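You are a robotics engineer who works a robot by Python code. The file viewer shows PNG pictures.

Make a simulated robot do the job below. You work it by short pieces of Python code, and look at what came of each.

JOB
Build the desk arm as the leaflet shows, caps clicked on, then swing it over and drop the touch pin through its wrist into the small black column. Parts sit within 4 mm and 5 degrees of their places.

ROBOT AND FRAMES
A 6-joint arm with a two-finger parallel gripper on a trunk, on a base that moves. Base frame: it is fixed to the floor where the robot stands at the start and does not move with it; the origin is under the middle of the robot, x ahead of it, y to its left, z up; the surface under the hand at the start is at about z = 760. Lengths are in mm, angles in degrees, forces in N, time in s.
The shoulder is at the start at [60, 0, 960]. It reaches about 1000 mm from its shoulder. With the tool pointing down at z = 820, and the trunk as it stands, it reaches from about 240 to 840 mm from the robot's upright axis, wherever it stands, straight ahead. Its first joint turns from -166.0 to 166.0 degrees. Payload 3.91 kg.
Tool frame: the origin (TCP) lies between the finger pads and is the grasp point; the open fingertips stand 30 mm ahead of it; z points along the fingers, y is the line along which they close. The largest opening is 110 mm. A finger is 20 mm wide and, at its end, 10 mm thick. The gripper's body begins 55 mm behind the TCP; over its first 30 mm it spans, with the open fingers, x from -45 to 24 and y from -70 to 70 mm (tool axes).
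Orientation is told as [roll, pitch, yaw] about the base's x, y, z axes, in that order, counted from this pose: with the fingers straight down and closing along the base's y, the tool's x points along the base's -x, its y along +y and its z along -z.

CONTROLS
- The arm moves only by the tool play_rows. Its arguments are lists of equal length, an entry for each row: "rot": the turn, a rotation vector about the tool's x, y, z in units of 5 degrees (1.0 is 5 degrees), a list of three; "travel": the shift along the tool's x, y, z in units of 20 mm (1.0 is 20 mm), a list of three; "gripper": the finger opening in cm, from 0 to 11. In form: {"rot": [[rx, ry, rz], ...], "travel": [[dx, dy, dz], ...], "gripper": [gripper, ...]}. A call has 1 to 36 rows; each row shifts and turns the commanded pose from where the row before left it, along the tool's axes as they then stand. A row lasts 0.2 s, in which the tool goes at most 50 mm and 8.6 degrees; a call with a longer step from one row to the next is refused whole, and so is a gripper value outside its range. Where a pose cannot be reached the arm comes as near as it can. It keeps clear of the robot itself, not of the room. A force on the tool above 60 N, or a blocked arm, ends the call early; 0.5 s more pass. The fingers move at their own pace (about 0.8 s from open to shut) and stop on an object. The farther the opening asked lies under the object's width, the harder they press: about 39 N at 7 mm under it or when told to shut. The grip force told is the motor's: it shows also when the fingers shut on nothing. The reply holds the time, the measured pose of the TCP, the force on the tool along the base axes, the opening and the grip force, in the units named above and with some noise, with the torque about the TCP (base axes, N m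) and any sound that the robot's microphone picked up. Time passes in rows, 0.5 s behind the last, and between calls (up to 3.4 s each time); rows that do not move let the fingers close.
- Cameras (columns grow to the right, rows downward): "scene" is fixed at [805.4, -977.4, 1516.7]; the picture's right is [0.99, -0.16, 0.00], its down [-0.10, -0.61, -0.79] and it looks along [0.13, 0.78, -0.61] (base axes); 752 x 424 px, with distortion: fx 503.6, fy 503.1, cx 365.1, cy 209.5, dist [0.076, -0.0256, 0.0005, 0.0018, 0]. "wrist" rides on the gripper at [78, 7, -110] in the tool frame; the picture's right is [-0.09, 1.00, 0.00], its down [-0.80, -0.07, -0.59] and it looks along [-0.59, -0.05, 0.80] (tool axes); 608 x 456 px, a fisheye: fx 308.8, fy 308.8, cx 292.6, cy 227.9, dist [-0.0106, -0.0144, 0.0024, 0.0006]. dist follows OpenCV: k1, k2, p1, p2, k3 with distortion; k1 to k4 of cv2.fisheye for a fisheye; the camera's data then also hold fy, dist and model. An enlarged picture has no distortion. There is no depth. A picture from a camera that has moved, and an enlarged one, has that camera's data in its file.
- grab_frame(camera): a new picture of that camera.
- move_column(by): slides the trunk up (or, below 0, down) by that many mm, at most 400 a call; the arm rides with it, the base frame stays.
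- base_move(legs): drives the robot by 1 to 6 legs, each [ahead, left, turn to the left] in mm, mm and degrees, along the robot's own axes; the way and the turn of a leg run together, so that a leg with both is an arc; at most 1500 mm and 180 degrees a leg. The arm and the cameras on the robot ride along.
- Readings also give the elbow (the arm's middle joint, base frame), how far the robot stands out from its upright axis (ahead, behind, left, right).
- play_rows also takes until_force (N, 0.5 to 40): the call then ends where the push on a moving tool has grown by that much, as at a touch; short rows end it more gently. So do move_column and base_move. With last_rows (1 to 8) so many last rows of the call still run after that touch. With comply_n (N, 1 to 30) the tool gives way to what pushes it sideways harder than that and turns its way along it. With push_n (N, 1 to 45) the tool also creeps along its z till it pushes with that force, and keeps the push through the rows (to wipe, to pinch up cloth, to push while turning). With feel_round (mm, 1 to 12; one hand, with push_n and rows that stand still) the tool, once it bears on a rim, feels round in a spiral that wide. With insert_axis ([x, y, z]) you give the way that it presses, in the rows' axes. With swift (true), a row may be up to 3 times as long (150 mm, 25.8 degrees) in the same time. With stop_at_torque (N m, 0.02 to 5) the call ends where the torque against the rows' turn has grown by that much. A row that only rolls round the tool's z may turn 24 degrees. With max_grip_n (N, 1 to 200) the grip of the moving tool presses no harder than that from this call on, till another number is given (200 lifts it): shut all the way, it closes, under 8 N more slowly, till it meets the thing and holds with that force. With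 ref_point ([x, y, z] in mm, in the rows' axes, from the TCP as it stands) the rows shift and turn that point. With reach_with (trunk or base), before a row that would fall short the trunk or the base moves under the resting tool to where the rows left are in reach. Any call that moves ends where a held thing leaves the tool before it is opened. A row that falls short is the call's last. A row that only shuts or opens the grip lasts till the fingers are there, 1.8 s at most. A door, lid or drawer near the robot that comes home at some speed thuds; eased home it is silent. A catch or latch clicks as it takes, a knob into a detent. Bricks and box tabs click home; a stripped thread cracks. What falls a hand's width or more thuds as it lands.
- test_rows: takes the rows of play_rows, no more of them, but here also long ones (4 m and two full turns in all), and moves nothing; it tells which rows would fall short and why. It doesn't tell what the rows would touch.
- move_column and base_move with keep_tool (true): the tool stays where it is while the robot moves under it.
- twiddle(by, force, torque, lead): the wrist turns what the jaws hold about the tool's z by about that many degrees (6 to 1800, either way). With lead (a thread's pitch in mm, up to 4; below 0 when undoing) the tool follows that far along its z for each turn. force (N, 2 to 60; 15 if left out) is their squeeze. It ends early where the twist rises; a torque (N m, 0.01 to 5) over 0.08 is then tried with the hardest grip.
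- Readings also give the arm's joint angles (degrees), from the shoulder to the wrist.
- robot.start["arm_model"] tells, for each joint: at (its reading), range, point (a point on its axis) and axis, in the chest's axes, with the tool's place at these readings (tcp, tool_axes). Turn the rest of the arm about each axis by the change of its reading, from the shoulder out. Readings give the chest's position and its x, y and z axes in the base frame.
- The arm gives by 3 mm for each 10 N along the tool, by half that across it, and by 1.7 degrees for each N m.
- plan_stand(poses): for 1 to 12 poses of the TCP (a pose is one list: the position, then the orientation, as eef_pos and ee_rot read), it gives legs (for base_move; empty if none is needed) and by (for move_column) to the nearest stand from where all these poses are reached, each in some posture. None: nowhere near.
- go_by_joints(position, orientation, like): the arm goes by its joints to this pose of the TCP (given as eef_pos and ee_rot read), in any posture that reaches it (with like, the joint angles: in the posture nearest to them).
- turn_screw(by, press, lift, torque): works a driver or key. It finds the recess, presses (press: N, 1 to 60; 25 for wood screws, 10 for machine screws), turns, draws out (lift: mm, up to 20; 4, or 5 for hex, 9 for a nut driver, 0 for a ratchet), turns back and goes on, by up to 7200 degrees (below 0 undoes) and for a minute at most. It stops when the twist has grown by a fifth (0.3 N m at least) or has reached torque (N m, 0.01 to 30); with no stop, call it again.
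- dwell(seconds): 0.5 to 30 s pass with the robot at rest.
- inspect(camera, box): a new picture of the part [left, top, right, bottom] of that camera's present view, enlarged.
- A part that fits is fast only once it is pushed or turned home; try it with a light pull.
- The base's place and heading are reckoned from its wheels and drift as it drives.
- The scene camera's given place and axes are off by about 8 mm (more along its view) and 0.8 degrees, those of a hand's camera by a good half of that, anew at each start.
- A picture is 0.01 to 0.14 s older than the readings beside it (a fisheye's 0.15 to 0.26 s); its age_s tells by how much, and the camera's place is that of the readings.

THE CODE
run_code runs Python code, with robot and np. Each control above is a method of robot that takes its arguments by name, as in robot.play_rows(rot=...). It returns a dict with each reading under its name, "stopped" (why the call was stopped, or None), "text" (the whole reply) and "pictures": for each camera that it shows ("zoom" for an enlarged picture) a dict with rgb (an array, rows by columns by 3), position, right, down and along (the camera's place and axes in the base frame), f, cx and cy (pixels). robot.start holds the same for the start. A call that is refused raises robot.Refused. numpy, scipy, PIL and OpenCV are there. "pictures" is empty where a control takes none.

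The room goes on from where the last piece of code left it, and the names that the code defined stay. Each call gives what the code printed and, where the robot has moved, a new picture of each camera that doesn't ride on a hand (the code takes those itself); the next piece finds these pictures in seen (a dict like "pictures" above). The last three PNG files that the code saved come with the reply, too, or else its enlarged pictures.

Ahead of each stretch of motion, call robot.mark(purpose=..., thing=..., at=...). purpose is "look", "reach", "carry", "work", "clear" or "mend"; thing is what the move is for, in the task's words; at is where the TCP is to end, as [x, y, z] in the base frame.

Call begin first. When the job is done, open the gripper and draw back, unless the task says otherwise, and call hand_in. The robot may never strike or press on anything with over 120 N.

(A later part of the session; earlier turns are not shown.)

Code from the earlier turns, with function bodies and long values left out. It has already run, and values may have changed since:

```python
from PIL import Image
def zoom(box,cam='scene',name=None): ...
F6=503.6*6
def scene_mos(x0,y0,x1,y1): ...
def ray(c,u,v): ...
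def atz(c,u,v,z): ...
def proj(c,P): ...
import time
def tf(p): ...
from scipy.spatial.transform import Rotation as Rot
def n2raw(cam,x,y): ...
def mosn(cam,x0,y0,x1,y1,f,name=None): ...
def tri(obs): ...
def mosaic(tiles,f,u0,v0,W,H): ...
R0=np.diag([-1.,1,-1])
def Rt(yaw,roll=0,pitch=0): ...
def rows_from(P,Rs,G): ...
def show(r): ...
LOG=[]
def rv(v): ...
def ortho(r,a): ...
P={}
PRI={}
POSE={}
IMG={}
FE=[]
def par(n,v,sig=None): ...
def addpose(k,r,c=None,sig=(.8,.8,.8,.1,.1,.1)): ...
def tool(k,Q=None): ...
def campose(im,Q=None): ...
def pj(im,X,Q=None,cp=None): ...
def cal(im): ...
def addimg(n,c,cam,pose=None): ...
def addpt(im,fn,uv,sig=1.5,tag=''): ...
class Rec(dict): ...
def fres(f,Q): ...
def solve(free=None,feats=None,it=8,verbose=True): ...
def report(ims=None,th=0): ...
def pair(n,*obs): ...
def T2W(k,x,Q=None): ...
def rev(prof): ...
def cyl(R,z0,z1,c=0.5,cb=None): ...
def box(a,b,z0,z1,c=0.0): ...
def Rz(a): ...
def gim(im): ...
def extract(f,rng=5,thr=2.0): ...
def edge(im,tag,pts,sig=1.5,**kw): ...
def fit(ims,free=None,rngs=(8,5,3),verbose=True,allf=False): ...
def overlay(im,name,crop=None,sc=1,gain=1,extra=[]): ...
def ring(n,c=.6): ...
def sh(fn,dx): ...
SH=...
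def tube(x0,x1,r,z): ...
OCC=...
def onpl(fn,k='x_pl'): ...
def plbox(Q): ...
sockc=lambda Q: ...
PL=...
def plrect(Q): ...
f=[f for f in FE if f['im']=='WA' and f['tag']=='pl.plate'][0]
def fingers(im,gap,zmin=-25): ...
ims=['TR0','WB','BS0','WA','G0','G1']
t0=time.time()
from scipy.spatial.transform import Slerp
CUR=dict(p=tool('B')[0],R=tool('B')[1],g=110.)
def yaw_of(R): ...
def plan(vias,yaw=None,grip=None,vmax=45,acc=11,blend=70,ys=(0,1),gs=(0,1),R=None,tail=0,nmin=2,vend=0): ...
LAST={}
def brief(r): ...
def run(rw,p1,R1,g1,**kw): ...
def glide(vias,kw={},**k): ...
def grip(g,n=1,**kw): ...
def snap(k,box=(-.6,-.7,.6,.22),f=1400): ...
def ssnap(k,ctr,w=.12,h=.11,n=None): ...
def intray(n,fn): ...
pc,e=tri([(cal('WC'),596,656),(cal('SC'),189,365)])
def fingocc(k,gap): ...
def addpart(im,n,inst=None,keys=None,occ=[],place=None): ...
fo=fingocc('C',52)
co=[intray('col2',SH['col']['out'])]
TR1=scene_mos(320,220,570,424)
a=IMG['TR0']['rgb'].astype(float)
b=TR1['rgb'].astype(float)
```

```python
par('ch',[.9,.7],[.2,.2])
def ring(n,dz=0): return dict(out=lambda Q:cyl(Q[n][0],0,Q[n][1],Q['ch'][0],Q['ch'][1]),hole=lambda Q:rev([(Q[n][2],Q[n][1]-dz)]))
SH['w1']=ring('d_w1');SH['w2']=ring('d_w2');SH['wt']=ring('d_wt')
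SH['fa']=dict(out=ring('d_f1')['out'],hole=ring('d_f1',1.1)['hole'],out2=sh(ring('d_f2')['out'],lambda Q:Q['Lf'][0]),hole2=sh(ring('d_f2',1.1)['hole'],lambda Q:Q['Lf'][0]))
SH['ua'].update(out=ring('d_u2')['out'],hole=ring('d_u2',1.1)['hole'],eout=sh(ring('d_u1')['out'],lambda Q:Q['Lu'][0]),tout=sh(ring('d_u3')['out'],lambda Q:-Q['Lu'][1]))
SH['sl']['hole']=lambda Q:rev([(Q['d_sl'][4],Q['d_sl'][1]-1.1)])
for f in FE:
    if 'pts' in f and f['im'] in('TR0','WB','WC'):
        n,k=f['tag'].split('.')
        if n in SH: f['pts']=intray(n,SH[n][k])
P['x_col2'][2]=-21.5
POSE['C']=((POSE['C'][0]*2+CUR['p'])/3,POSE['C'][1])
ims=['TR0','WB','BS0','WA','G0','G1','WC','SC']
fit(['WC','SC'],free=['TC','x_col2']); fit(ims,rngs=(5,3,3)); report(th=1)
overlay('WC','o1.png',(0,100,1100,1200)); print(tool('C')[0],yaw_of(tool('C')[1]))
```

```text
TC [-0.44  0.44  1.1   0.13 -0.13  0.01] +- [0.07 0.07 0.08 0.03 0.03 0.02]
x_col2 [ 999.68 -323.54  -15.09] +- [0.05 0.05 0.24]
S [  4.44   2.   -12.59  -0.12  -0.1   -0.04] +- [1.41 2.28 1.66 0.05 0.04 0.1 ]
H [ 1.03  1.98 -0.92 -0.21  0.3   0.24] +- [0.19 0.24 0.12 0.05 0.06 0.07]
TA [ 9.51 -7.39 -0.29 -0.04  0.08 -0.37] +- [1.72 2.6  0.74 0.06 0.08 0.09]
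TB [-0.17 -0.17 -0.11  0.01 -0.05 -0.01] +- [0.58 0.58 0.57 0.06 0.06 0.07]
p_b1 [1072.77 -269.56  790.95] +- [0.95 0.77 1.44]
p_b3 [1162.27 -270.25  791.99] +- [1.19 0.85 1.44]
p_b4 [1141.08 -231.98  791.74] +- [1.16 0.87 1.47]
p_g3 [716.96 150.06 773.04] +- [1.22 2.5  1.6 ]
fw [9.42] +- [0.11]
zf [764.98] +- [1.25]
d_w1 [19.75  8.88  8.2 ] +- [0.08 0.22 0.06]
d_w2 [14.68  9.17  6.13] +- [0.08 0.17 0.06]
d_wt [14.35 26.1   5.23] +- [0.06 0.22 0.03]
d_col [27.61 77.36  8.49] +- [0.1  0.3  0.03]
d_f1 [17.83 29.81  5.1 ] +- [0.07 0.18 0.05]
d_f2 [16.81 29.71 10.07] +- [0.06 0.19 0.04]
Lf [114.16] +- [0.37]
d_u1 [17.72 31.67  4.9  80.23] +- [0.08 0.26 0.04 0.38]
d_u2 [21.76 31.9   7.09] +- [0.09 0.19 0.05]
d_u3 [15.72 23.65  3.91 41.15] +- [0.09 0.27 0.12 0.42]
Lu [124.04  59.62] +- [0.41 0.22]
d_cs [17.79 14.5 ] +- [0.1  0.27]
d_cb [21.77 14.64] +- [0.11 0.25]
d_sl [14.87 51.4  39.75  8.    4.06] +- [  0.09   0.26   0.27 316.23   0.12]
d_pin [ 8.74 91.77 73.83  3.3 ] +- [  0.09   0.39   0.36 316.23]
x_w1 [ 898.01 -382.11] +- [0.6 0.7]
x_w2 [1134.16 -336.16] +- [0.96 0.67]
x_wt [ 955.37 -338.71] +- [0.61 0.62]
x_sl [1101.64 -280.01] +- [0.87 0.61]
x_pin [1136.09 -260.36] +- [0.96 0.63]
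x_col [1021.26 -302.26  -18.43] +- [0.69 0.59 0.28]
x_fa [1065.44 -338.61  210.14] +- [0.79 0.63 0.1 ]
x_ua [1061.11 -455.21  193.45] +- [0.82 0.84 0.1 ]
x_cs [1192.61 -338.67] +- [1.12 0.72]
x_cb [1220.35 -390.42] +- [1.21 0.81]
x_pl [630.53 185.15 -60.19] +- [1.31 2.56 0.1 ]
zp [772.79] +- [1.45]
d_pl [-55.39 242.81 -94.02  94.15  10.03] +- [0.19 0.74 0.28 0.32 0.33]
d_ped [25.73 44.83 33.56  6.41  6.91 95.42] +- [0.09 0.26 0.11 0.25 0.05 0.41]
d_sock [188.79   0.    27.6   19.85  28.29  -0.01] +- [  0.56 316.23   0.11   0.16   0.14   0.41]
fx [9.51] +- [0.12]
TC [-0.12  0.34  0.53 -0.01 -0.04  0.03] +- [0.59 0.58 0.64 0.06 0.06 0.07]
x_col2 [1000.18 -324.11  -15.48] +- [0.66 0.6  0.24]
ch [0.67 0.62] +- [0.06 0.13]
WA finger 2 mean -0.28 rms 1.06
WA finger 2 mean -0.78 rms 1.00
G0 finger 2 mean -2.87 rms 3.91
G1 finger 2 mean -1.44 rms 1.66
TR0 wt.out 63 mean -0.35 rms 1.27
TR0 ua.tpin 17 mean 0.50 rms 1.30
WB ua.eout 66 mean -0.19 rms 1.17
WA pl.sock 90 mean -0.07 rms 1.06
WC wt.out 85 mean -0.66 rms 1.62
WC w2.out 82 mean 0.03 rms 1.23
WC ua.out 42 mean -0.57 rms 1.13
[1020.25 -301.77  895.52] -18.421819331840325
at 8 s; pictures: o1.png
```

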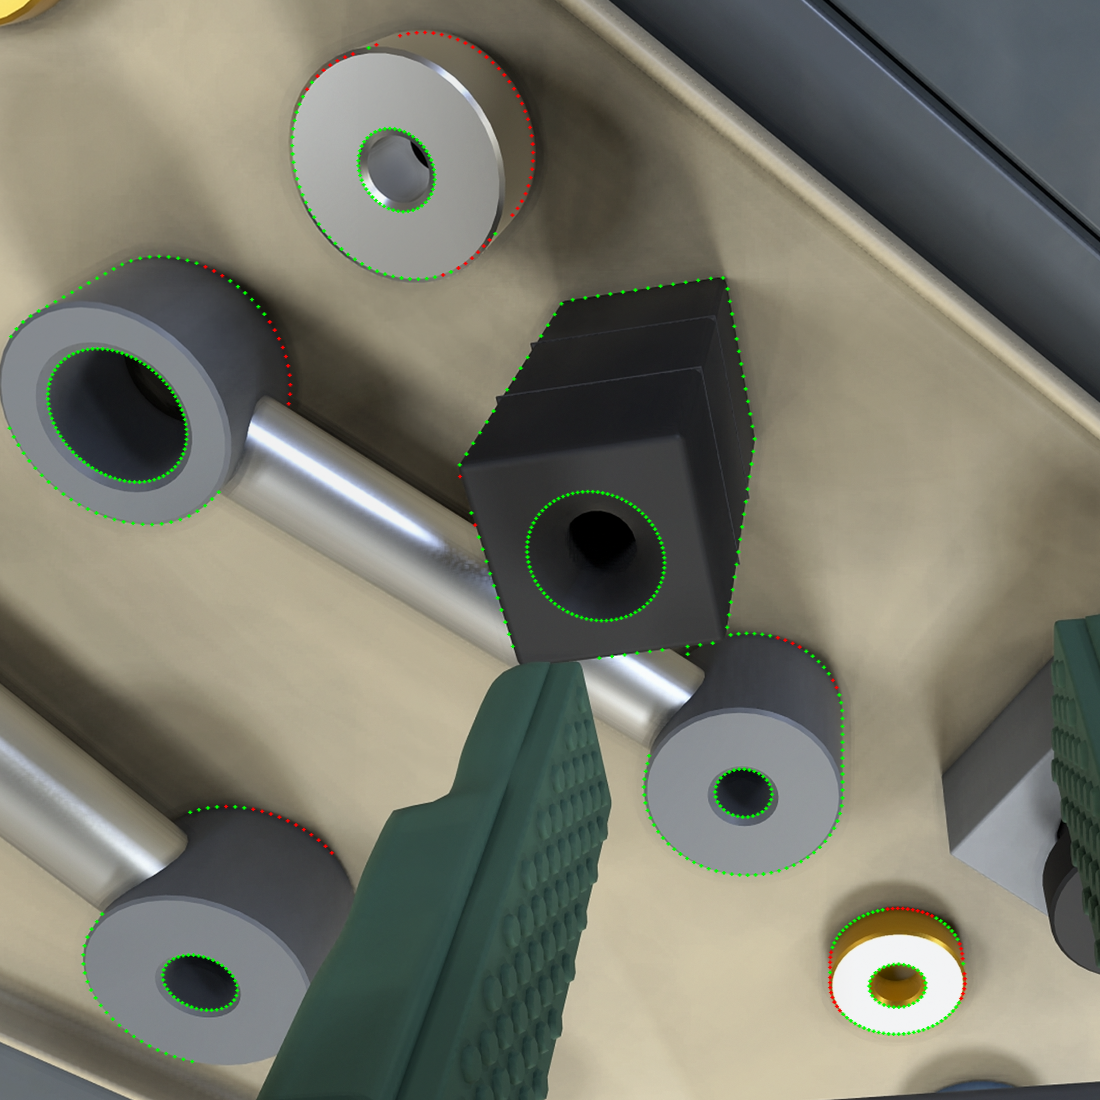

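```python
def sync(k): CUR['p'],CUR['R']=tool(k)
sync('C')
x,y,a=P['x_col2']
robot.mark(purpose='reach',thing='small black column',at=[x,y,843])
r=glide([[x,y,884],[x,y,843]],yaw=a,blend=12,vmax=25,acc=8,ys=(0,.6),tail=1)
snap('D',(-.55,-.6,.55,.22),1400)
addpart('WD','col','col2',occ=fingocc('D',52))
for n in['wt','fa']: addpart('WD',n,occ=fingocc('D',52)+co)
fit(['WD'],free=['TD'],rngs=(12,6,3)); report(['WD']); print(tool('D')[0],yaw_of(tool('D')[1]))
overlay('WD','o1.png')
```

```text
t 10.1 pos [999.9, -325.6, 842.0] rot [0.1, -0.2, -15.2] F [0.0, 0.4, -1.1] T [-0.03, -0.01, -0.01] gap 51.9 grip 0.0 stopped: None
   > joints allow a turn about the tool's z of: [130.0, -210.0]
   cmd [1000.18 -324.11  843.  ] rows 8
TD [-0.89  0.56  2.53  0.03 -0.02 -0.01] +- [0.03 0.02 0.05 0.02 0.03 0.02]
WD col2.out 90 mean 0.16 rms 0.59
WD col2.hole 90 mean -0.03 rms 0.23
WD wt.out 77 mean -0.73 rms 1.93
WD wt.hole 59 mean -0.11 rms 0.39
WD fa.out 38 mean -0.02 rms 0.72
WD fa.hole 36 mean -0.07 rms 0.16
WD fa.out2 64 mean -0.27 rms 1.08
WD fa.hole2 90 mean -0.17 rms 0.30
[ 999.48 -324.99  844.43] -15.225381467861203
at 10 s; pictures: scene, o1.png
```

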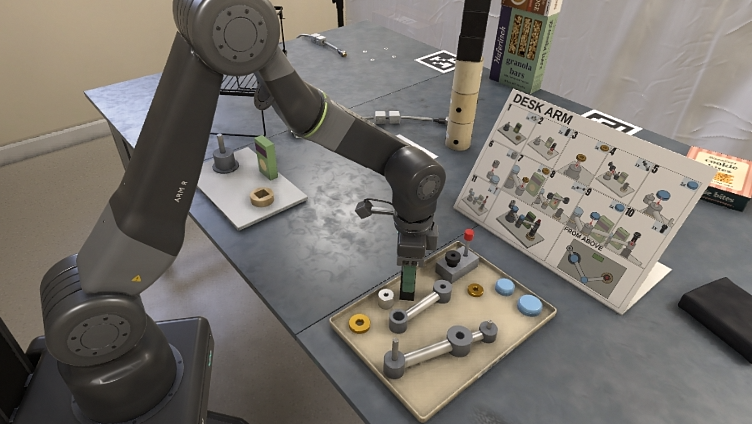

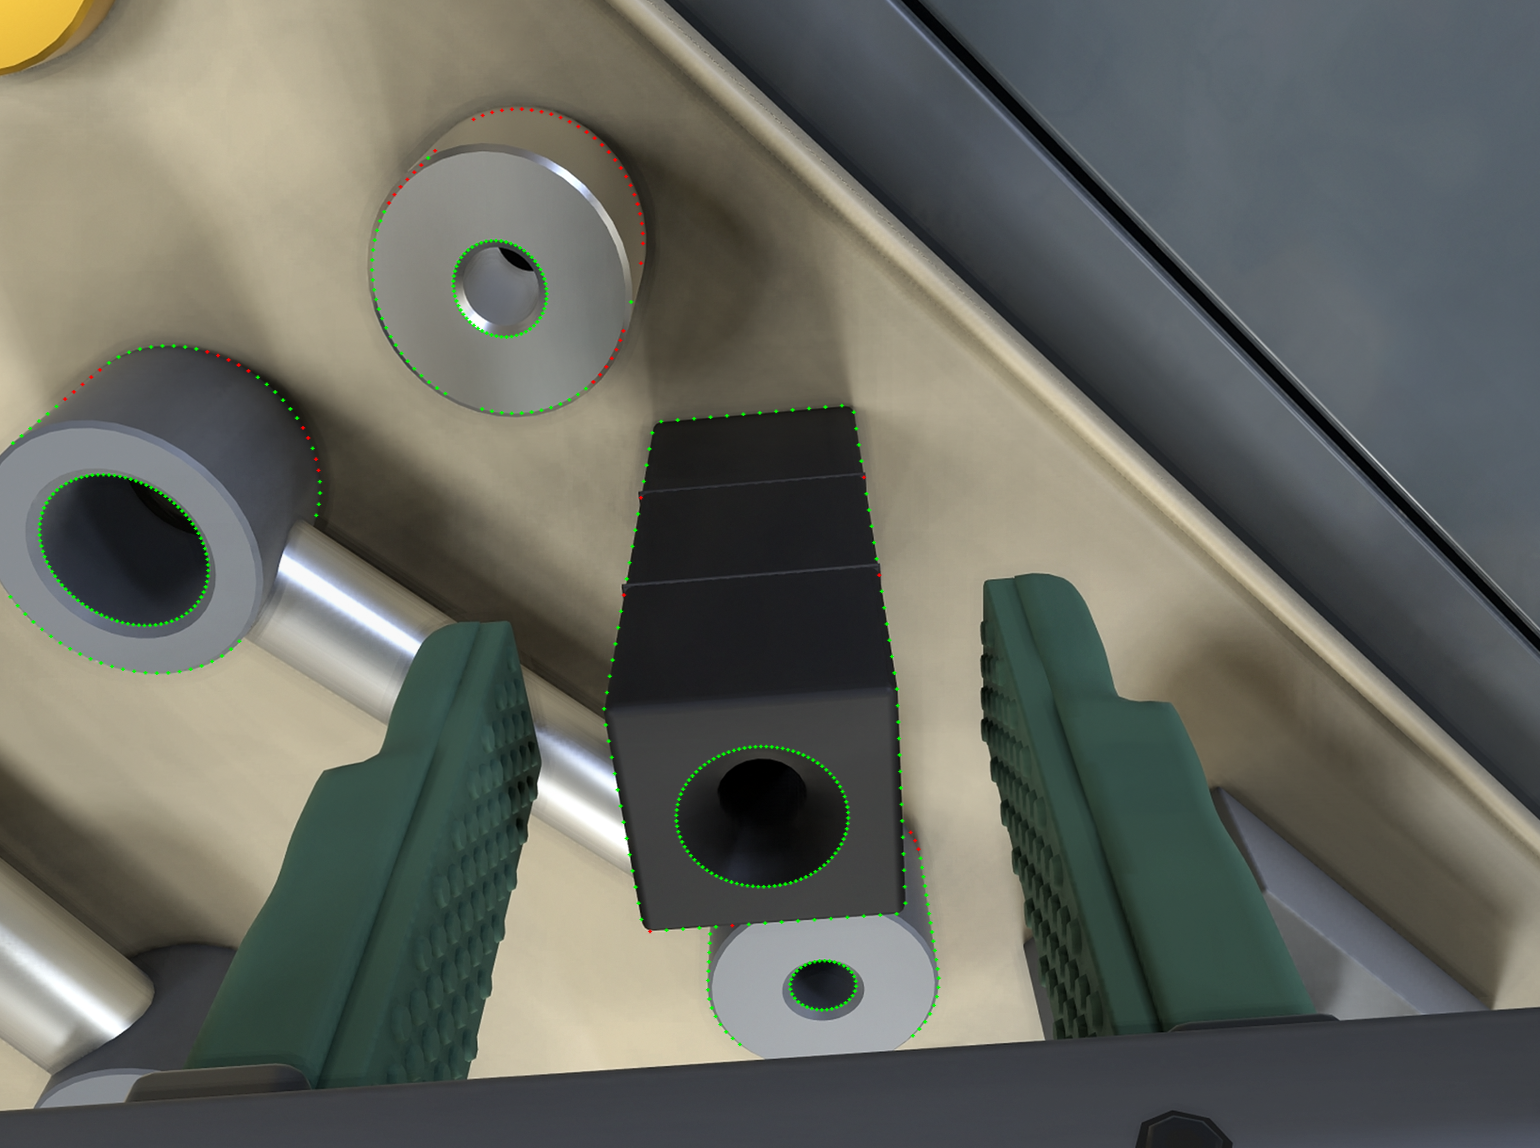

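```python
sync('D')
d=CUR['R'].T@(np.array([x,y,843.5])-CUR['p'])
r=run(dict(rot=[[0,0,0]]*4,travel=[(d/20).tolist()]+[[0,0,0]]*3,gripper=[3.6,2.0,2.0,2.0]),[x,y,843.5],CUR['R'],20)
assert 23<r['finger_gap']<30
sk=onpl(lambda Q:sockc(Q)[None])(P)[0]; print(sk)
robot.mark(purpose='carry',thing='small black column',at=[sk[0],sk[1],852])
r=glide([[x,y,925],[sk[0],sk[1],925],[sk[0],sk[1],884]],yaw=P['x_pl'][2]+90,blend=[(50,70),(70,35)],ys=(.2,.85),tail=1)
snap('E',(-.6,-.7,.9,.22),1400); ssnap('E',[sk[0],sk[1],850],.07,.08)
Image.fromarray(IMG['WE']['rgb']).save('o1.png');Image.fromarray(IMG['SE']['rgb']).save('o2.png'); print(POSE['E'][0])
```

```text
t 11.8 pos [1002.1, -324.6, 840.9] rot [0.1, -0.1, -15.2] F [0.4, -0.3, -0.2] T [-0.01, -0.01, 0.0] gap 27.2 grip 38.4 stopped: None
   > mean force: [0.25, -0.08, 0.05]
   > joints allow a turn about the tool's z of: [130.0, -210.0]
   cmd [1000.18 -324.11  843.5 ] rows 4
[724.37  21.34 772.79]
t 15.5 pos [724.8, 22.8, 882.5] rot [0.2, 0.3, 29.6] F [0.0, -0.5, -1.1] T [-0.02, -0.03, 0.05] gap 27.2 grip 38.2 stopped: None
   > joints allow a turn about the tool's z of: [130.0, -210.0]
   cmd [724.37  21.34 884.  ] rows 18
[725.67  22.78 882.95]
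at 15 s; pictures: scene, o2.png
```

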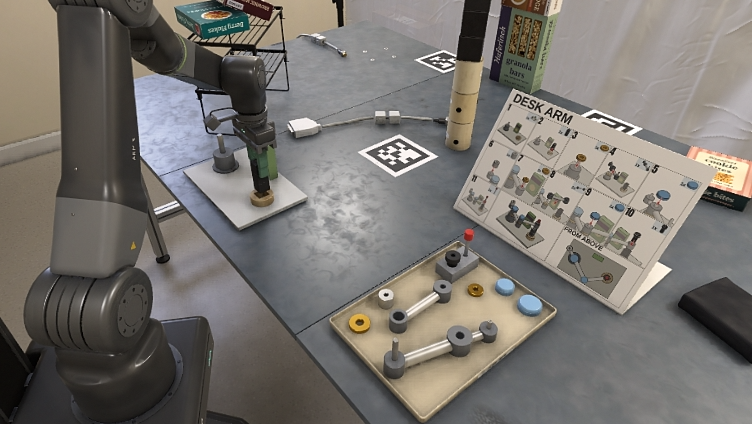

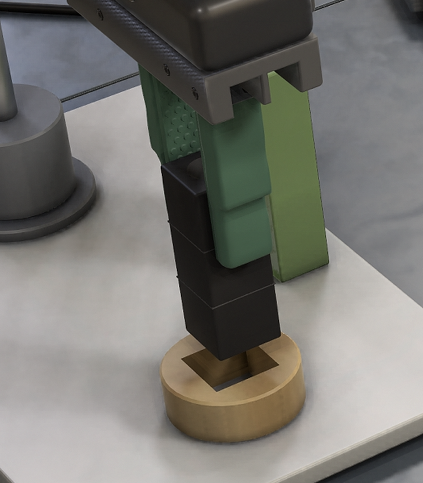

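```python
def held(k,h):
    # h = [x,y,z,rx,ry,rz]: part origin in an upright frame at the TCP (x=-tool x, z=-tool z)
    def place(fn):
        def g(Q):
            v=Q[h]; X=fn(Q)@(rv([v[3],v[4],0])@Rz(v[5])).T+v[:3]
            return T2W(k,X@R0,Q)
        return g
    return place
par('h_col',[0,0,-78.5,0,0,0],[2,.5,3,1,1,1])
hp=held('E','h_col'); fo=fingocc('E',27.2); co=[hp(SH['col']['out'])]
def addplate(im,keys,occ=[],k='x_pl'):
    for key in keys:
        fn=PL[key] if key!='rect' else plrect
        f=edge(im,'pl.'+key,onpl(fn,k),occ=list(occ))
        if key=='ped': f['occ']+=[onpl(PL['pin'],k)]
        if key=='flange': f['occ']+=[onpl(PL['ped'],k),onpl(PL['pin'],k)]
        if key=='pin': f['sel']=lambda X,p:X[:,2]>P['zp'][0]+50
        if key in('rect','plate'): f['occ']+=[onpl(PL['ped'],k),onpl(PL['pin'],k),onpl(PL['green'],k),onpl(PL['flange'],k),onpl(PL['sock'],k)]
g3=Rz(-P['x_pl'][2])@(P['p_g3']-[*P['x_pl'][:2],0]); print(g3)
par('d_g',[94.4,69,56,24,100])
PL['green']=lambda Q:box(Q['d_g'][2],Q['d_g'][3],0,Q['d_g'][4],.4)+[Q['d_g'][0],Q['d_g'][1],0]
addpart('WE','col','hcol',occ=fo,place=hp); addpart('SE','col','hcol',keys=['out'],occ=fo,place=hp)
addplate('WE',['rect','sock','sq','ped','flange','pin','green'],fo+co); addplate('SE',['sock','sq'],fo+co); addplate('BS0',['green']); 
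def sv(img,name,w=1400):
    im=Image.fromarray(img); 
    if im.width>w: im=im.resize((w,int(im.height*w/im.width)),Image.LANCZOS)
    im.save(name)
sv(overlay('WE',None),'o1.png'); overlay('SE','o2.png',sc=2); overlay('BS0','o3.png')
```

```text
[ 73.41  57.56 773.04]
at 15 s; pictures: o1.png, o2.png, o3.png
```

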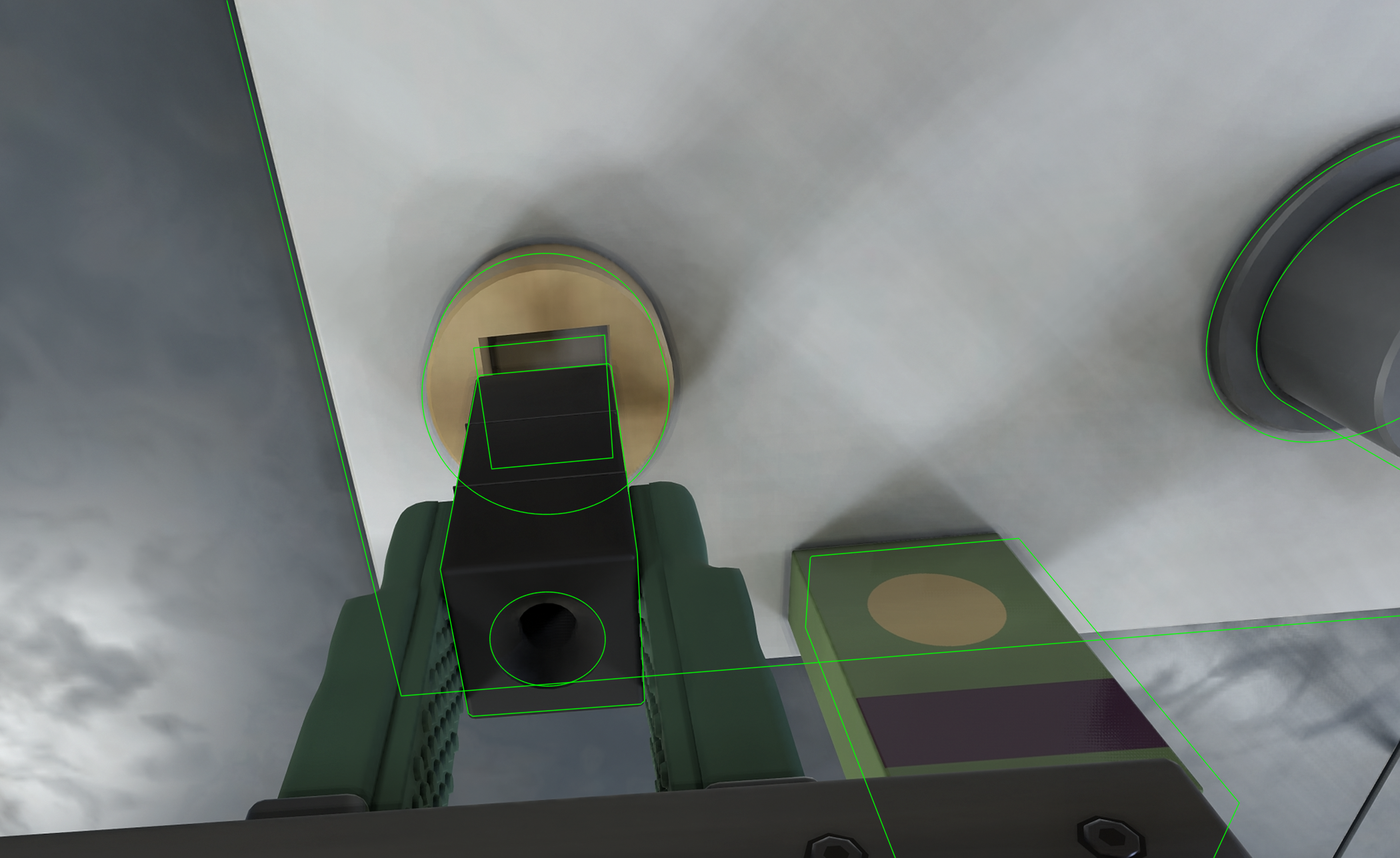

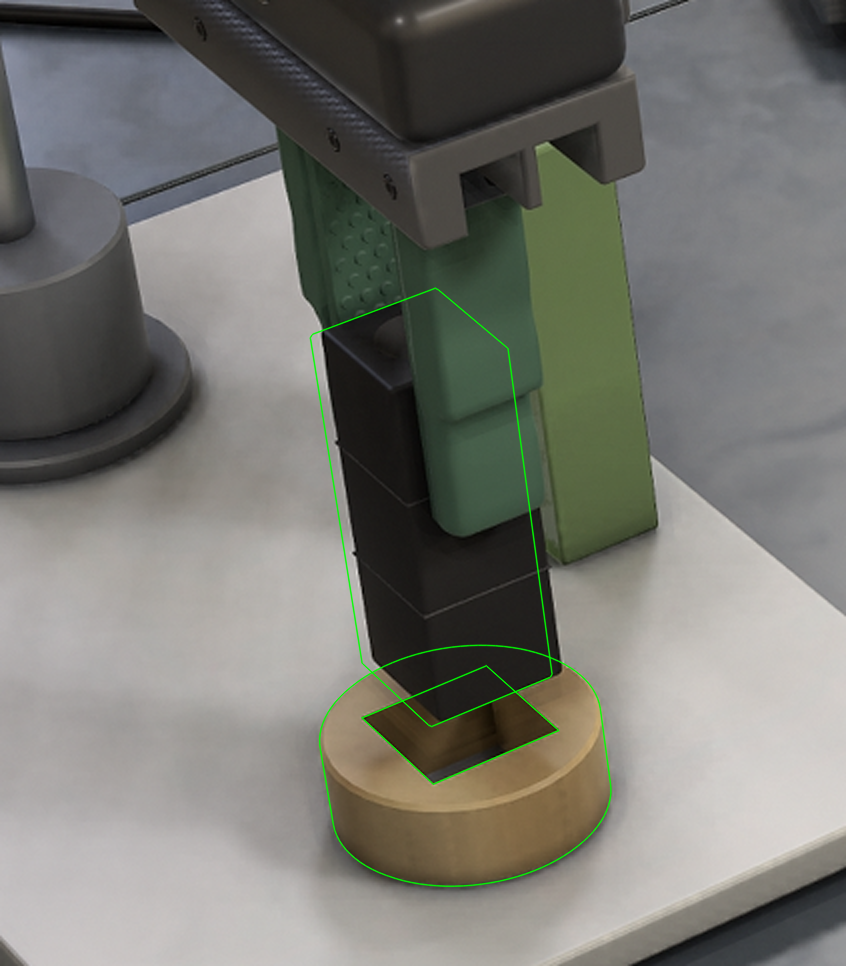

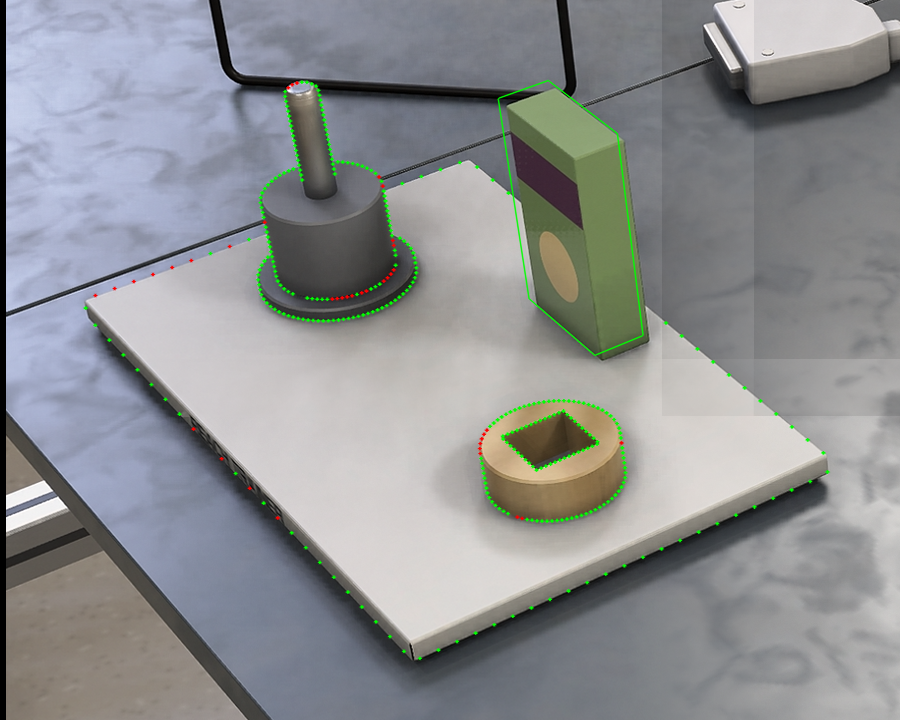

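```python
P['d_g'][:]=[100.5,69.5,55,24,99]
addpart('WD','col','col2',occ=fingocc('D',52))
FE[:]=[f for f in FE if not(f['tag']=='wt.out' and f['im'] in('WC','WD'))]
PRI['TE']=(np.zeros(6),np.array([3,3,3,.2,.2,.3]))
P['TE'][:3]=[2.5,0,0]
fit(['WE','SE'],free=['TE','h_col','d_g'],rngs=(16,10,6,4))
PRI['TE']=(np.zeros(6),np.array([1,1,1,.15,.15,.2]))
ims=['TR0','WB','BS0','WA','G0','G1','WC','SC','WD','WE','SE']
fit(ims,rngs=(4,3,3)); report(['WE','SE'])
def align(k,hp,tgt,z=0):
    b=hp(lambda Q:np.array([[0,0,z],[0,0,z+50],[50,0,z]]))(P)
    print('tcp',tool(k)[0],'yaw %.2f'%yaw_of(tool(k)[1]),'tool tilt',np.degrees(-tool(k)[1][:2,2]),'\npart',b[0],'lean deg',np.degrees((b[1]-b[0])[:2]/50),'heading %.2f'%np.degrees(np.arctan2(*(b[2]-b[0])[1::-1])),'\ntarget',tgt,'delta',tgt-b[0])
    return tgt-b[0]
sk=onpl(lambda Q:sockc(Q)[None]+[0,0,Q['d_sock'][3]])(P)[0]; dl=align('E',hp,sk)
sv(overlay('WE',None),'o1.png'); overlay('SE','o2.png',sc=2);
```

```text
TE [ 2.06 -0.49  1.25  0.18  0.04  0.05] +- [0.13 0.1  0.13 0.06 0.07 0.02]
h_col [  0.06  -0.3  -78.06  -0.2    0.11  -0.02] +- [0.08 0.1  0.14 0.08 0.07 0.3 ]
d_g [ 96.26  76.93  60.08  10.43 649.11] +- [140.19 283.81 141.99 283.98 314.64]
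S [  4.36  -1.96 -10.22  -0.16  -0.11  -0.01] +- [1.2  1.67 1.31 0.04 0.03 0.08]
H [ 1.06  1.85 -0.94 -0.24  0.29  0.21] +- [0.17 0.2  0.11 0.05 0.05 0.06]
TA [ 7.23 -6.8  -0.58 -0.05  0.09 -0.35] +- [1.12 1.17 0.57 0.06 0.07 0.07]
TB [-0.33 -0.29 -0.26 -0.01 -0.05 -0.  ] +- [0.44 0.48 0.48 0.06 0.06 0.06]
p_b1 [1073.9  -269.62  788.56] +- [0.81 0.68 1.13]
p_b3 [1163.94 -270.25  789.61] +- [1.   0.75 1.13]
p_b4 [1142.6  -231.76  789.34] +- [0.98 0.77 1.17]
p_g3 [715.8  150.81 771.18] +- [0.89 1.1  0.98]
fw [9.41] +- [0.11]
zf [762.48] +- [0.82]
d_w1 [19.86  8.91  8.24] +- [0.07 0.2  0.06]
d_w2 [14.77  9.2   6.16] +- [0.07 0.16 0.06]
d_wt [14.39 26.13  5.27] +- [0.06 0.19 0.02]
d_col [27.76 77.82  8.55] +- [0.07 0.21 0.02]
d_f1 [17.94 29.94  5.14] +- [0.05 0.15 0.03]
d_f2 [16.93 29.87 10.14] +- [0.05 0.15 0.03]
Lf [114.85] +- [0.27]
d_u1 [17.82 31.88  4.93 80.73] +- [0.07 0.23 0.04 0.31]
d_u2 [21.89 32.1   7.13] +- [0.07 0.16 0.05]
d_u3 [15.82 23.77  3.94 41.39] +- [0.08 0.25 0.13 0.41]
Lu [124.79  59.99] +- [0.29 0.17]
d_cs [17.91 14.54] +- [0.09 0.27]
d_cb [21.9 14.7] +- [0.09 0.25]
d_sl [14.96 51.66 39.97  8.    4.09] +- [  0.08   0.22   0.25 316.23   0.12]
d_pin [ 8.79 92.29 74.26  3.3 ] +- [  0.09   0.32   0.31 316.23]
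x_w1 [ 898.16 -382.95] +- [0.48 0.53]
x_w2 [1135.7  -336.58] +- [0.75 0.54]
x_wt [ 955.81 -339.29] +- [0.49 0.48]
x_sl [1102.94 -280.11] +- [0.69 0.49]
x_pin [1137.57 -260.31] +- [0.75 0.51]
x_col [1022.08 -302.54  -18.38] +- [0.55 0.46 0.27]
x_fa [1066.58 -339.07  210.16] +- [0.63 0.5  0.08]
x_ua [1062.28 -456.35  193.48] +- [0.65 0.65 0.08]
x_cs [1194.51 -339.06] +- [0.86 0.59]
x_cb [1222.46 -391.09] +- [0.92 0.66]
x_pl [628.96 185.95 -60.15] +- [0.85 1.07 0.08]
zp [770.84] +- [0.74]
d_pl [-55.6  243.81 -94.38  94.66   9.95] +- [0.14 0.47 0.2  0.22 0.24]
d_ped [25.85 45.14 33.64  7.16  6.94 95.96] +- [0.07 0.22 0.09 0.16 0.05 0.32]
d_sock [189.47   0.    27.71  20.02  28.48   0.  ] +- [  0.37 316.23   0.07   0.13   0.1    0.22]
fx [9.49] +- [0.12]
TC [ 0.33  0.3  -0.5  -0.03 -0.02  0.03] +- [0.46 0.46 0.45 0.05 0.05 0.05]
x_col2 [1000.92 -324.52  -15.57] +- [0.53 0.47 0.14]
ch [0.64 0.64] +- [0.05 0.12]
TD [-0.59  0.35  1.19  0.01  0.01 -0.  ] +- [0.45 0.46 0.5  0.05 0.06 0.06]
TE [ 0.56 -0.26  0.4   0.11 -0.02  0.02] +- [0.69 0.81 0.59 0.09 0.09 0.07]
h_col [  0.5   -0.33 -79.17  -0.17   0.12   0.02] +- [0.22 0.11 0.44 0.09 0.09 0.31]
d_g [ 95.15  78.43  64.59   7.13 431.63] +- [ 1.32  0.64  2.64  1.24 83.32]
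WE hcol.out 46 mean 0.08 rms 0.52
WE hcol.hole 82 mean -0.07 rms 0.37
SE hcol.out 49 mean -0.21 rms 0.52
WE pl.rect 18 mean -0.15 rms 0.63
WE pl.sock 68 mean 0.08 rms 0.80
WE pl.sq 34 mean 0.04 rms 0.80
WE pl.ped 33 mean 0.02 rms 0.40
WE pl.flange 41 mean -0.12 rms 0.82
WE pl.green 2 mean 0.00 rms 0.00
SE pl.sock 66 mean -0.69 rms 1.32
SE pl.sq 33 mean 0.05 rms 0.21
tcp [726.23  22.52 883.35] yaw 29.58 tool tilt [ 0.27 -0.21] 
part [726.45  22.76 804.18] lean deg [0.3 0. ] heading 29.61 
target [723.28  21.63 790.85] delta [ -3.17  -1.14 -13.32]
at 15 s; pictures: o1.png, o2.png
```

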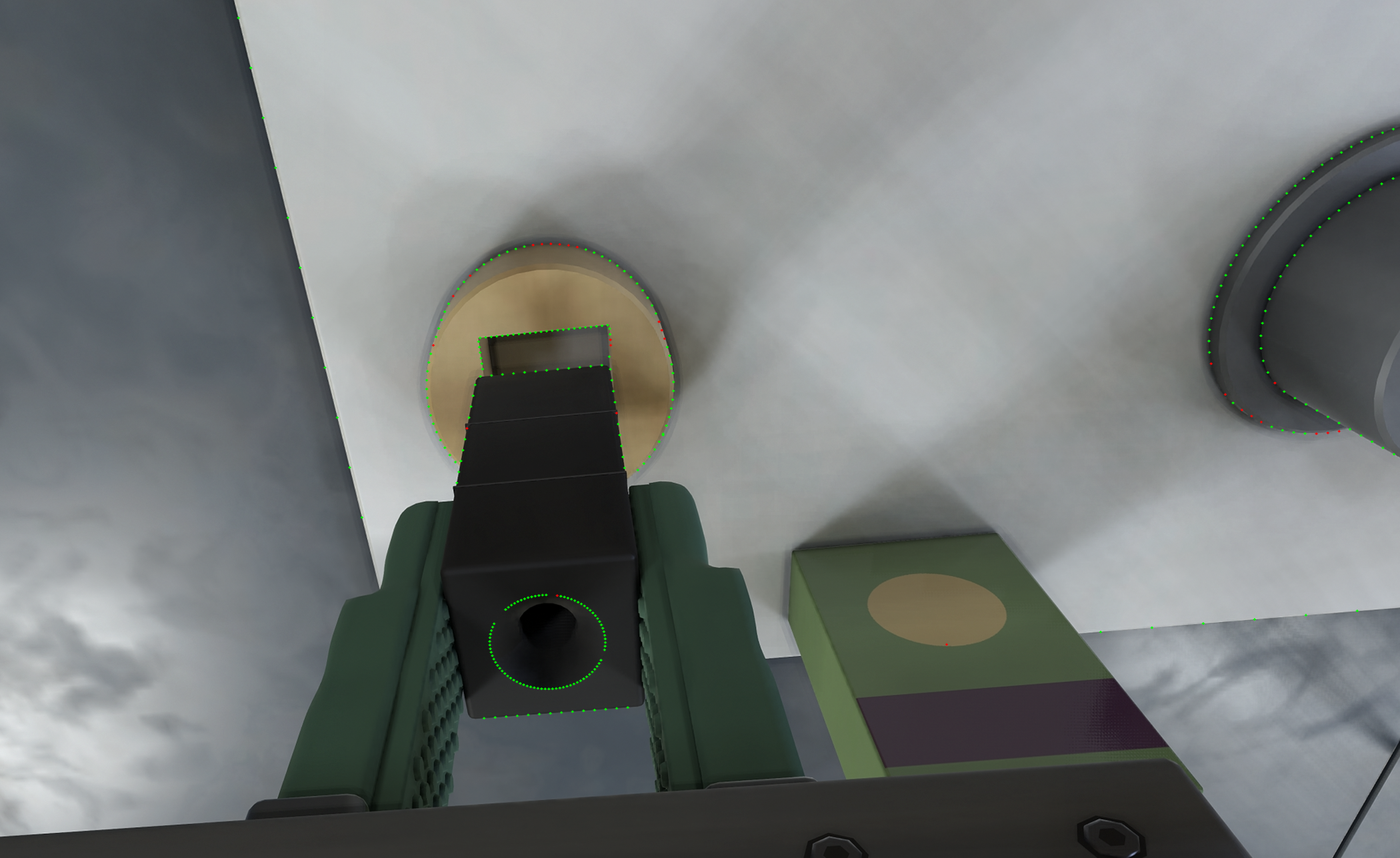

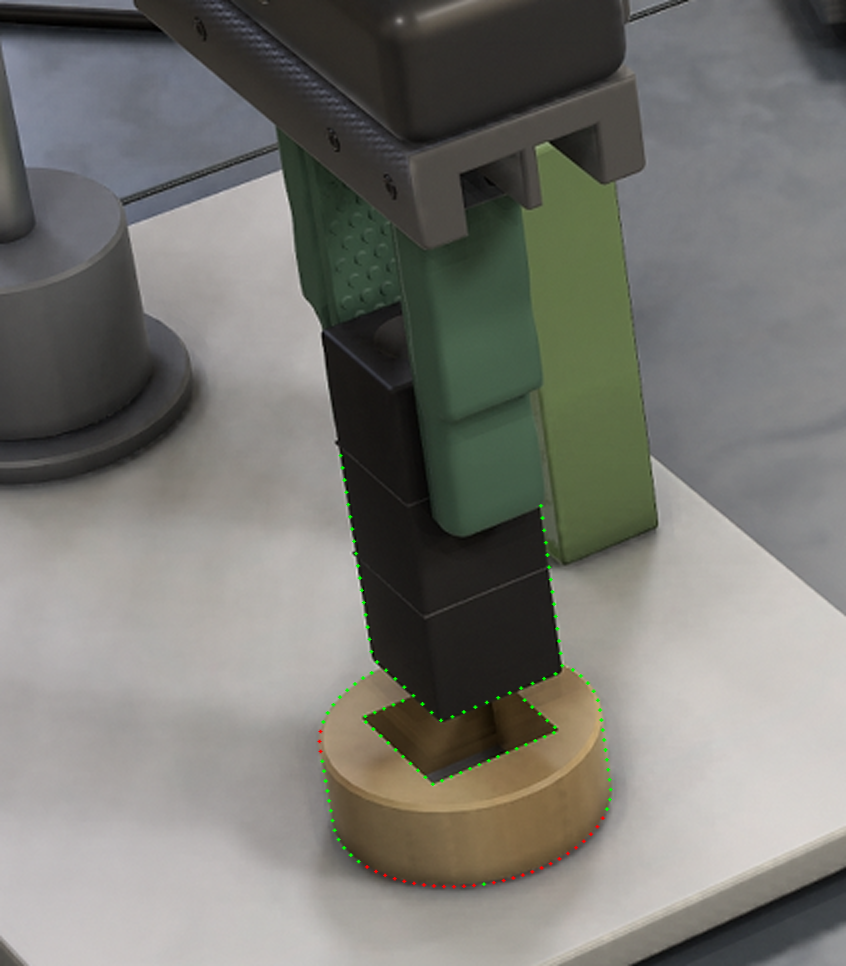

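```python
FE[:]=[f for f in FE if f['tag']!='pl.green']; P['d_g'][:]=[100.8,69.8,55,24,99]
def want(h,tgt,yaw,z=0):
    R=Rt(yaw); v=P[h]; o=np.array([0,0,z])@(rv([v[3],v[4],0])@Rz(v[5])).T+v[:3]
    return np.array(tgt)-R@(R0@o),R
sync('E')
p,R=want('h_col',sk+[0,0,3],P['x_pl'][2]+90); print(p)
r=glide([p],R=R,vmax=6,acc=4,tail=1)
def tsnap(k,ctr,keys=None,wb=(-.4,-.55,.4,.22),f=1800,sw=(.06,.07)):
    snap(k,wb,f); ssnap(k,ctr,*sw)
    POSE[k]=(CUR['p'].copy(),CUR['R'].copy()); PRI['T'+k]=(np.zeros(6),np.array([2,2,2,.3,.3,.3]))
tsnap('F',sk+[0,0,40])
hp=held('F','h_col'); fo=fingocc('F',27.2); co=[hp(SH['col']['out'])]
addpart('WF','col','hcol',occ=fo,place=hp); addpart('SF','col','hcol',keys=['out'],occ=fo,place=hp)
addplate('WF',['rect','sock','sq'],fo+co); addplate('SF',['sock','sq'],fo+co)
fit(['WF','SF'],free=['TF'],rngs=(14,8,4,3)); report(['WF','SF']); dl=align('F',hp,sk)
def two(a,b,name='o1.png',h=700):
    ims_=[Image.fromarray(x) for x in(a,b)]; ims_=[i.resize((int(i.width*h/i.height),h),Image.LANCZOS) for i in ims_]
    o=Image.new('RGB',(sum(i.width for i in ims_),h)); o.paste(ims_[0],(0,0)); o.paste(ims_[1],(ims_[0].width,0)); o.save(name)
two(overlay('WF',None),overlay('SF',None,sc=2))
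```

```text
[722.68  21.66 873.02]
t 17.3 pos [722.9, 21.5, 873.1] rot [-0.2, -0.1, 30.1] F [-0.4, -0.4, 0.0] T [0.0, 0.0, -0.05] gap 27.2 grip 38.5 stopped: None
   > joints allow a turn about the tool's z of: [130.0, -210.0]
   cmd [722.68  21.66 873.02] rows 5
TF [ 0.43  0.06 -1.41 -0.22  0.23  0.06] +- [0.18 0.26 0.18 0.15 0.12 0.13]
WF hcol.out 46 mean 0.05 rms 0.74
WF hcol.hole 77 mean 0.06 rms 0.42
SF hcol.out 39 mean 0.30 rms 0.96
WF pl.rect 7 mean 0.26 rms 0.26
WF pl.sock 62 mean -0.08 rms 0.58
WF pl.sq 26 mean 0.21 rms 0.33
SF pl.sock 65 mean -0.91 rms 1.46
SF pl.sq 4 mean -0.18 rms 0.25
tcp [723.11  21.72 871.62] yaw 29.92 tool tilt [0.23 0.22] 
part [723.39  21.38 792.45] lean deg [0.25 0.43] heading 29.94 
target [723.28  21.63 790.85] delta [-0.12  0.25 -1.59]
at 17 s; pictures: scene, o1.png
```

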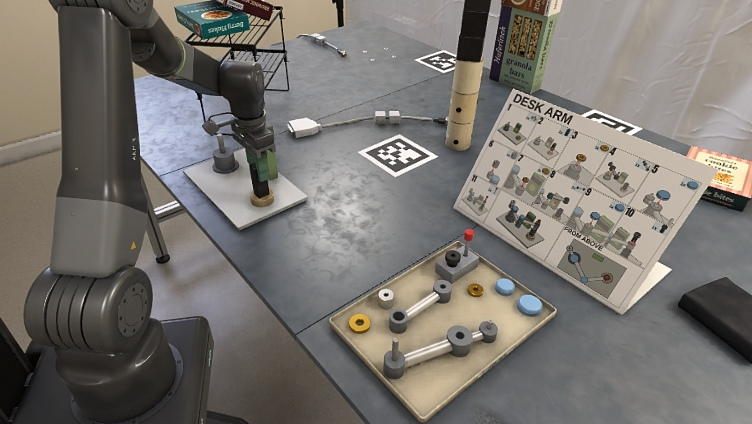

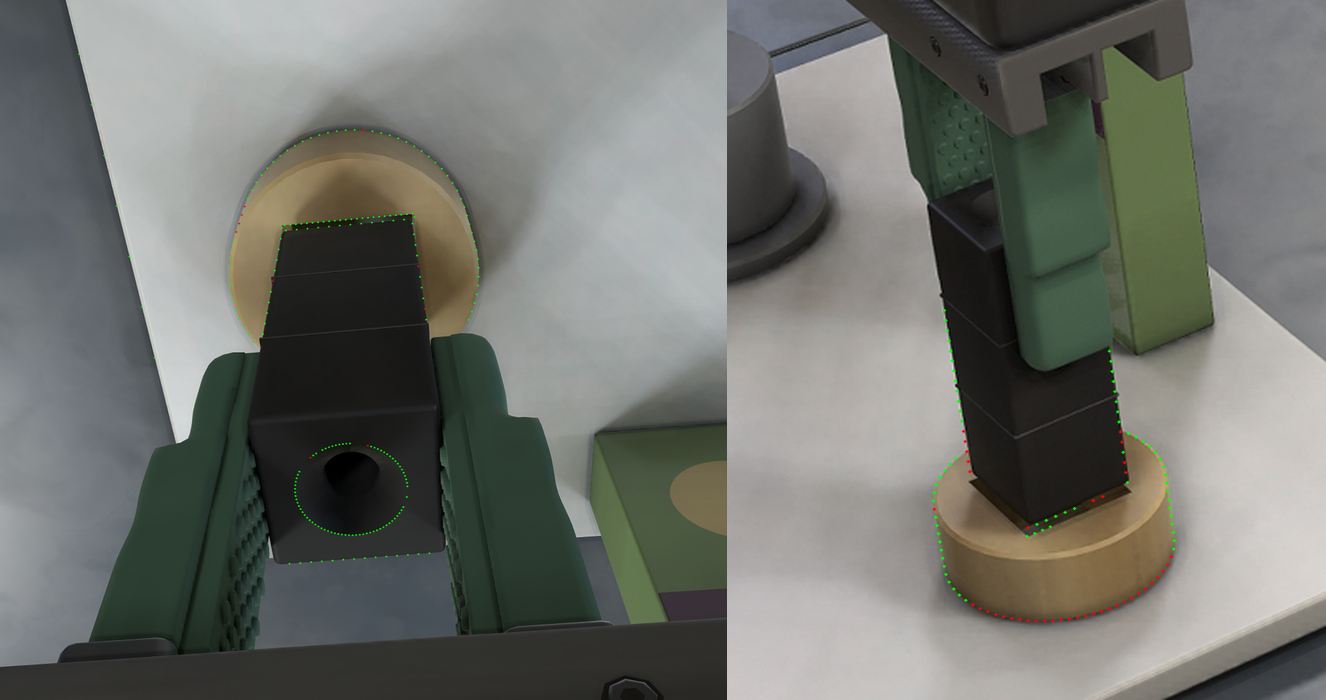

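```python
P['TF'][:]=0
fit(['WF','SF'],free=['TF'],rngs=(4,3,2)); report(['WF','SF']); dl=align('F',hp,sk)
two(overlay('WF',None,crop=(400,200,1050,750),gain=1.5),overlay('SF',None,sc=4,crop=(100,220,290,400),gain=1.5))
```

```text
TF [ 0.39  0.06 -1.35 -0.22  0.21  0.06] +- [0.18 0.25 0.18 0.15 0.12 0.13]
WF hcol.out 44 mean 0.18 rms 0.49
WF hcol.hole 77 mean 0.06 rms 0.42
SF hcol.out 45 mean 0.46 rms 1.11
WF pl.rect 7 mean 0.18 rms 0.19
WF pl.sock 62 mean -0.13 rms 0.59
WF pl.sq 28 mean 0.24 rms 0.35
SF pl.sock 55 mean -0.70 rms 1.19
SF pl.sq 14 mean -0.21 rms 0.23
tcp [723.07  21.72 871.68] yaw 29.91 tool tilt [0.21 0.22] 
part [723.37  21.37 792.51] lean deg [0.23 0.43] heading 29.93 
target [723.28  21.63 790.85] delta [-0.1   0.25 -1.65]
at 17 s; pictures: o1.png
```

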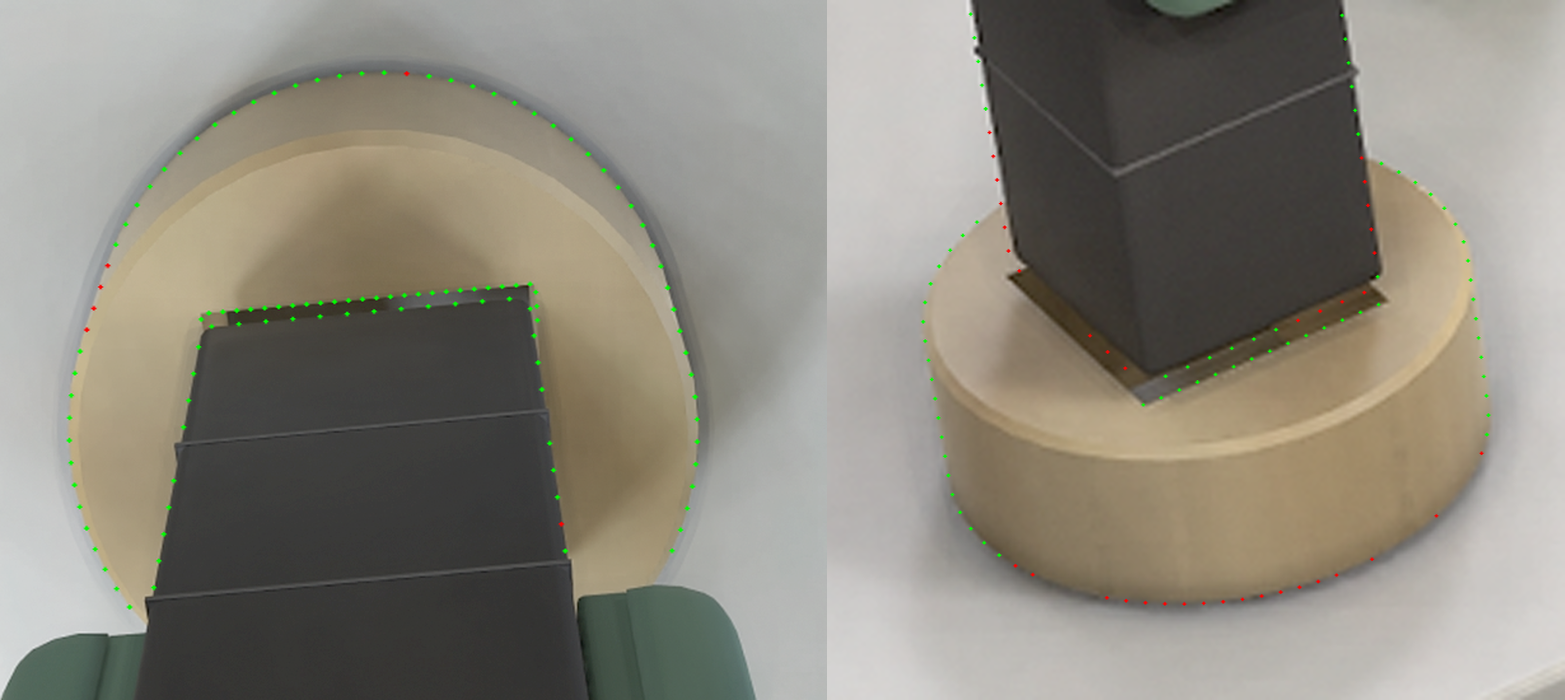

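```python
def down(steps,dxy=(0,0),g=None,**kw):
    Pp=[CUR['p']]
    for i,s in enumerate(steps): Pp.append(Pp[-1]+[dxy[0]*(i==0),dxy[1]*(i==0),-s])
    g=CUR['g'] if g is None else g
    return run(rows_from(np.array(Pp),[CUR['R']]*len(Pp),[g]*len(steps)),Pp[-1],CUR['R'],g,**kw)
r=down([1.5,1.5,1.5,2,3,4,4,3,1.5,1,1,1,1],dxy=(0,.1),until_force=6)
snap('G',(-.4,-.55,.4,.22),1800); ssnap('G',sk+[0,0,30],.06,.07)
two(IMG['WG']['rgb'],IMG['SG']['rgb'])
```

```text
t 20.6 pos [723.8, 20.4, 850.2] rot [0.2, -0.2, 30.0] F [0.3, 0.9, -0.3] T [0.04, 0.03, -0.03] gap 27.2 grip 38.3 stopped: stopped in row 13: the force on the tool changed by as much as was asked; the commanded pose now lies on the row's line, as far along as the tool got
   > joints allow a turn about the tool's z of: [130.0, -210.0]
   > stopped in row 13: the force on the tool changed by as much as was asked; the commanded pose now lies on the row's line, as far along as the tool got
at 21 s; pictures: scene, o1.png
```

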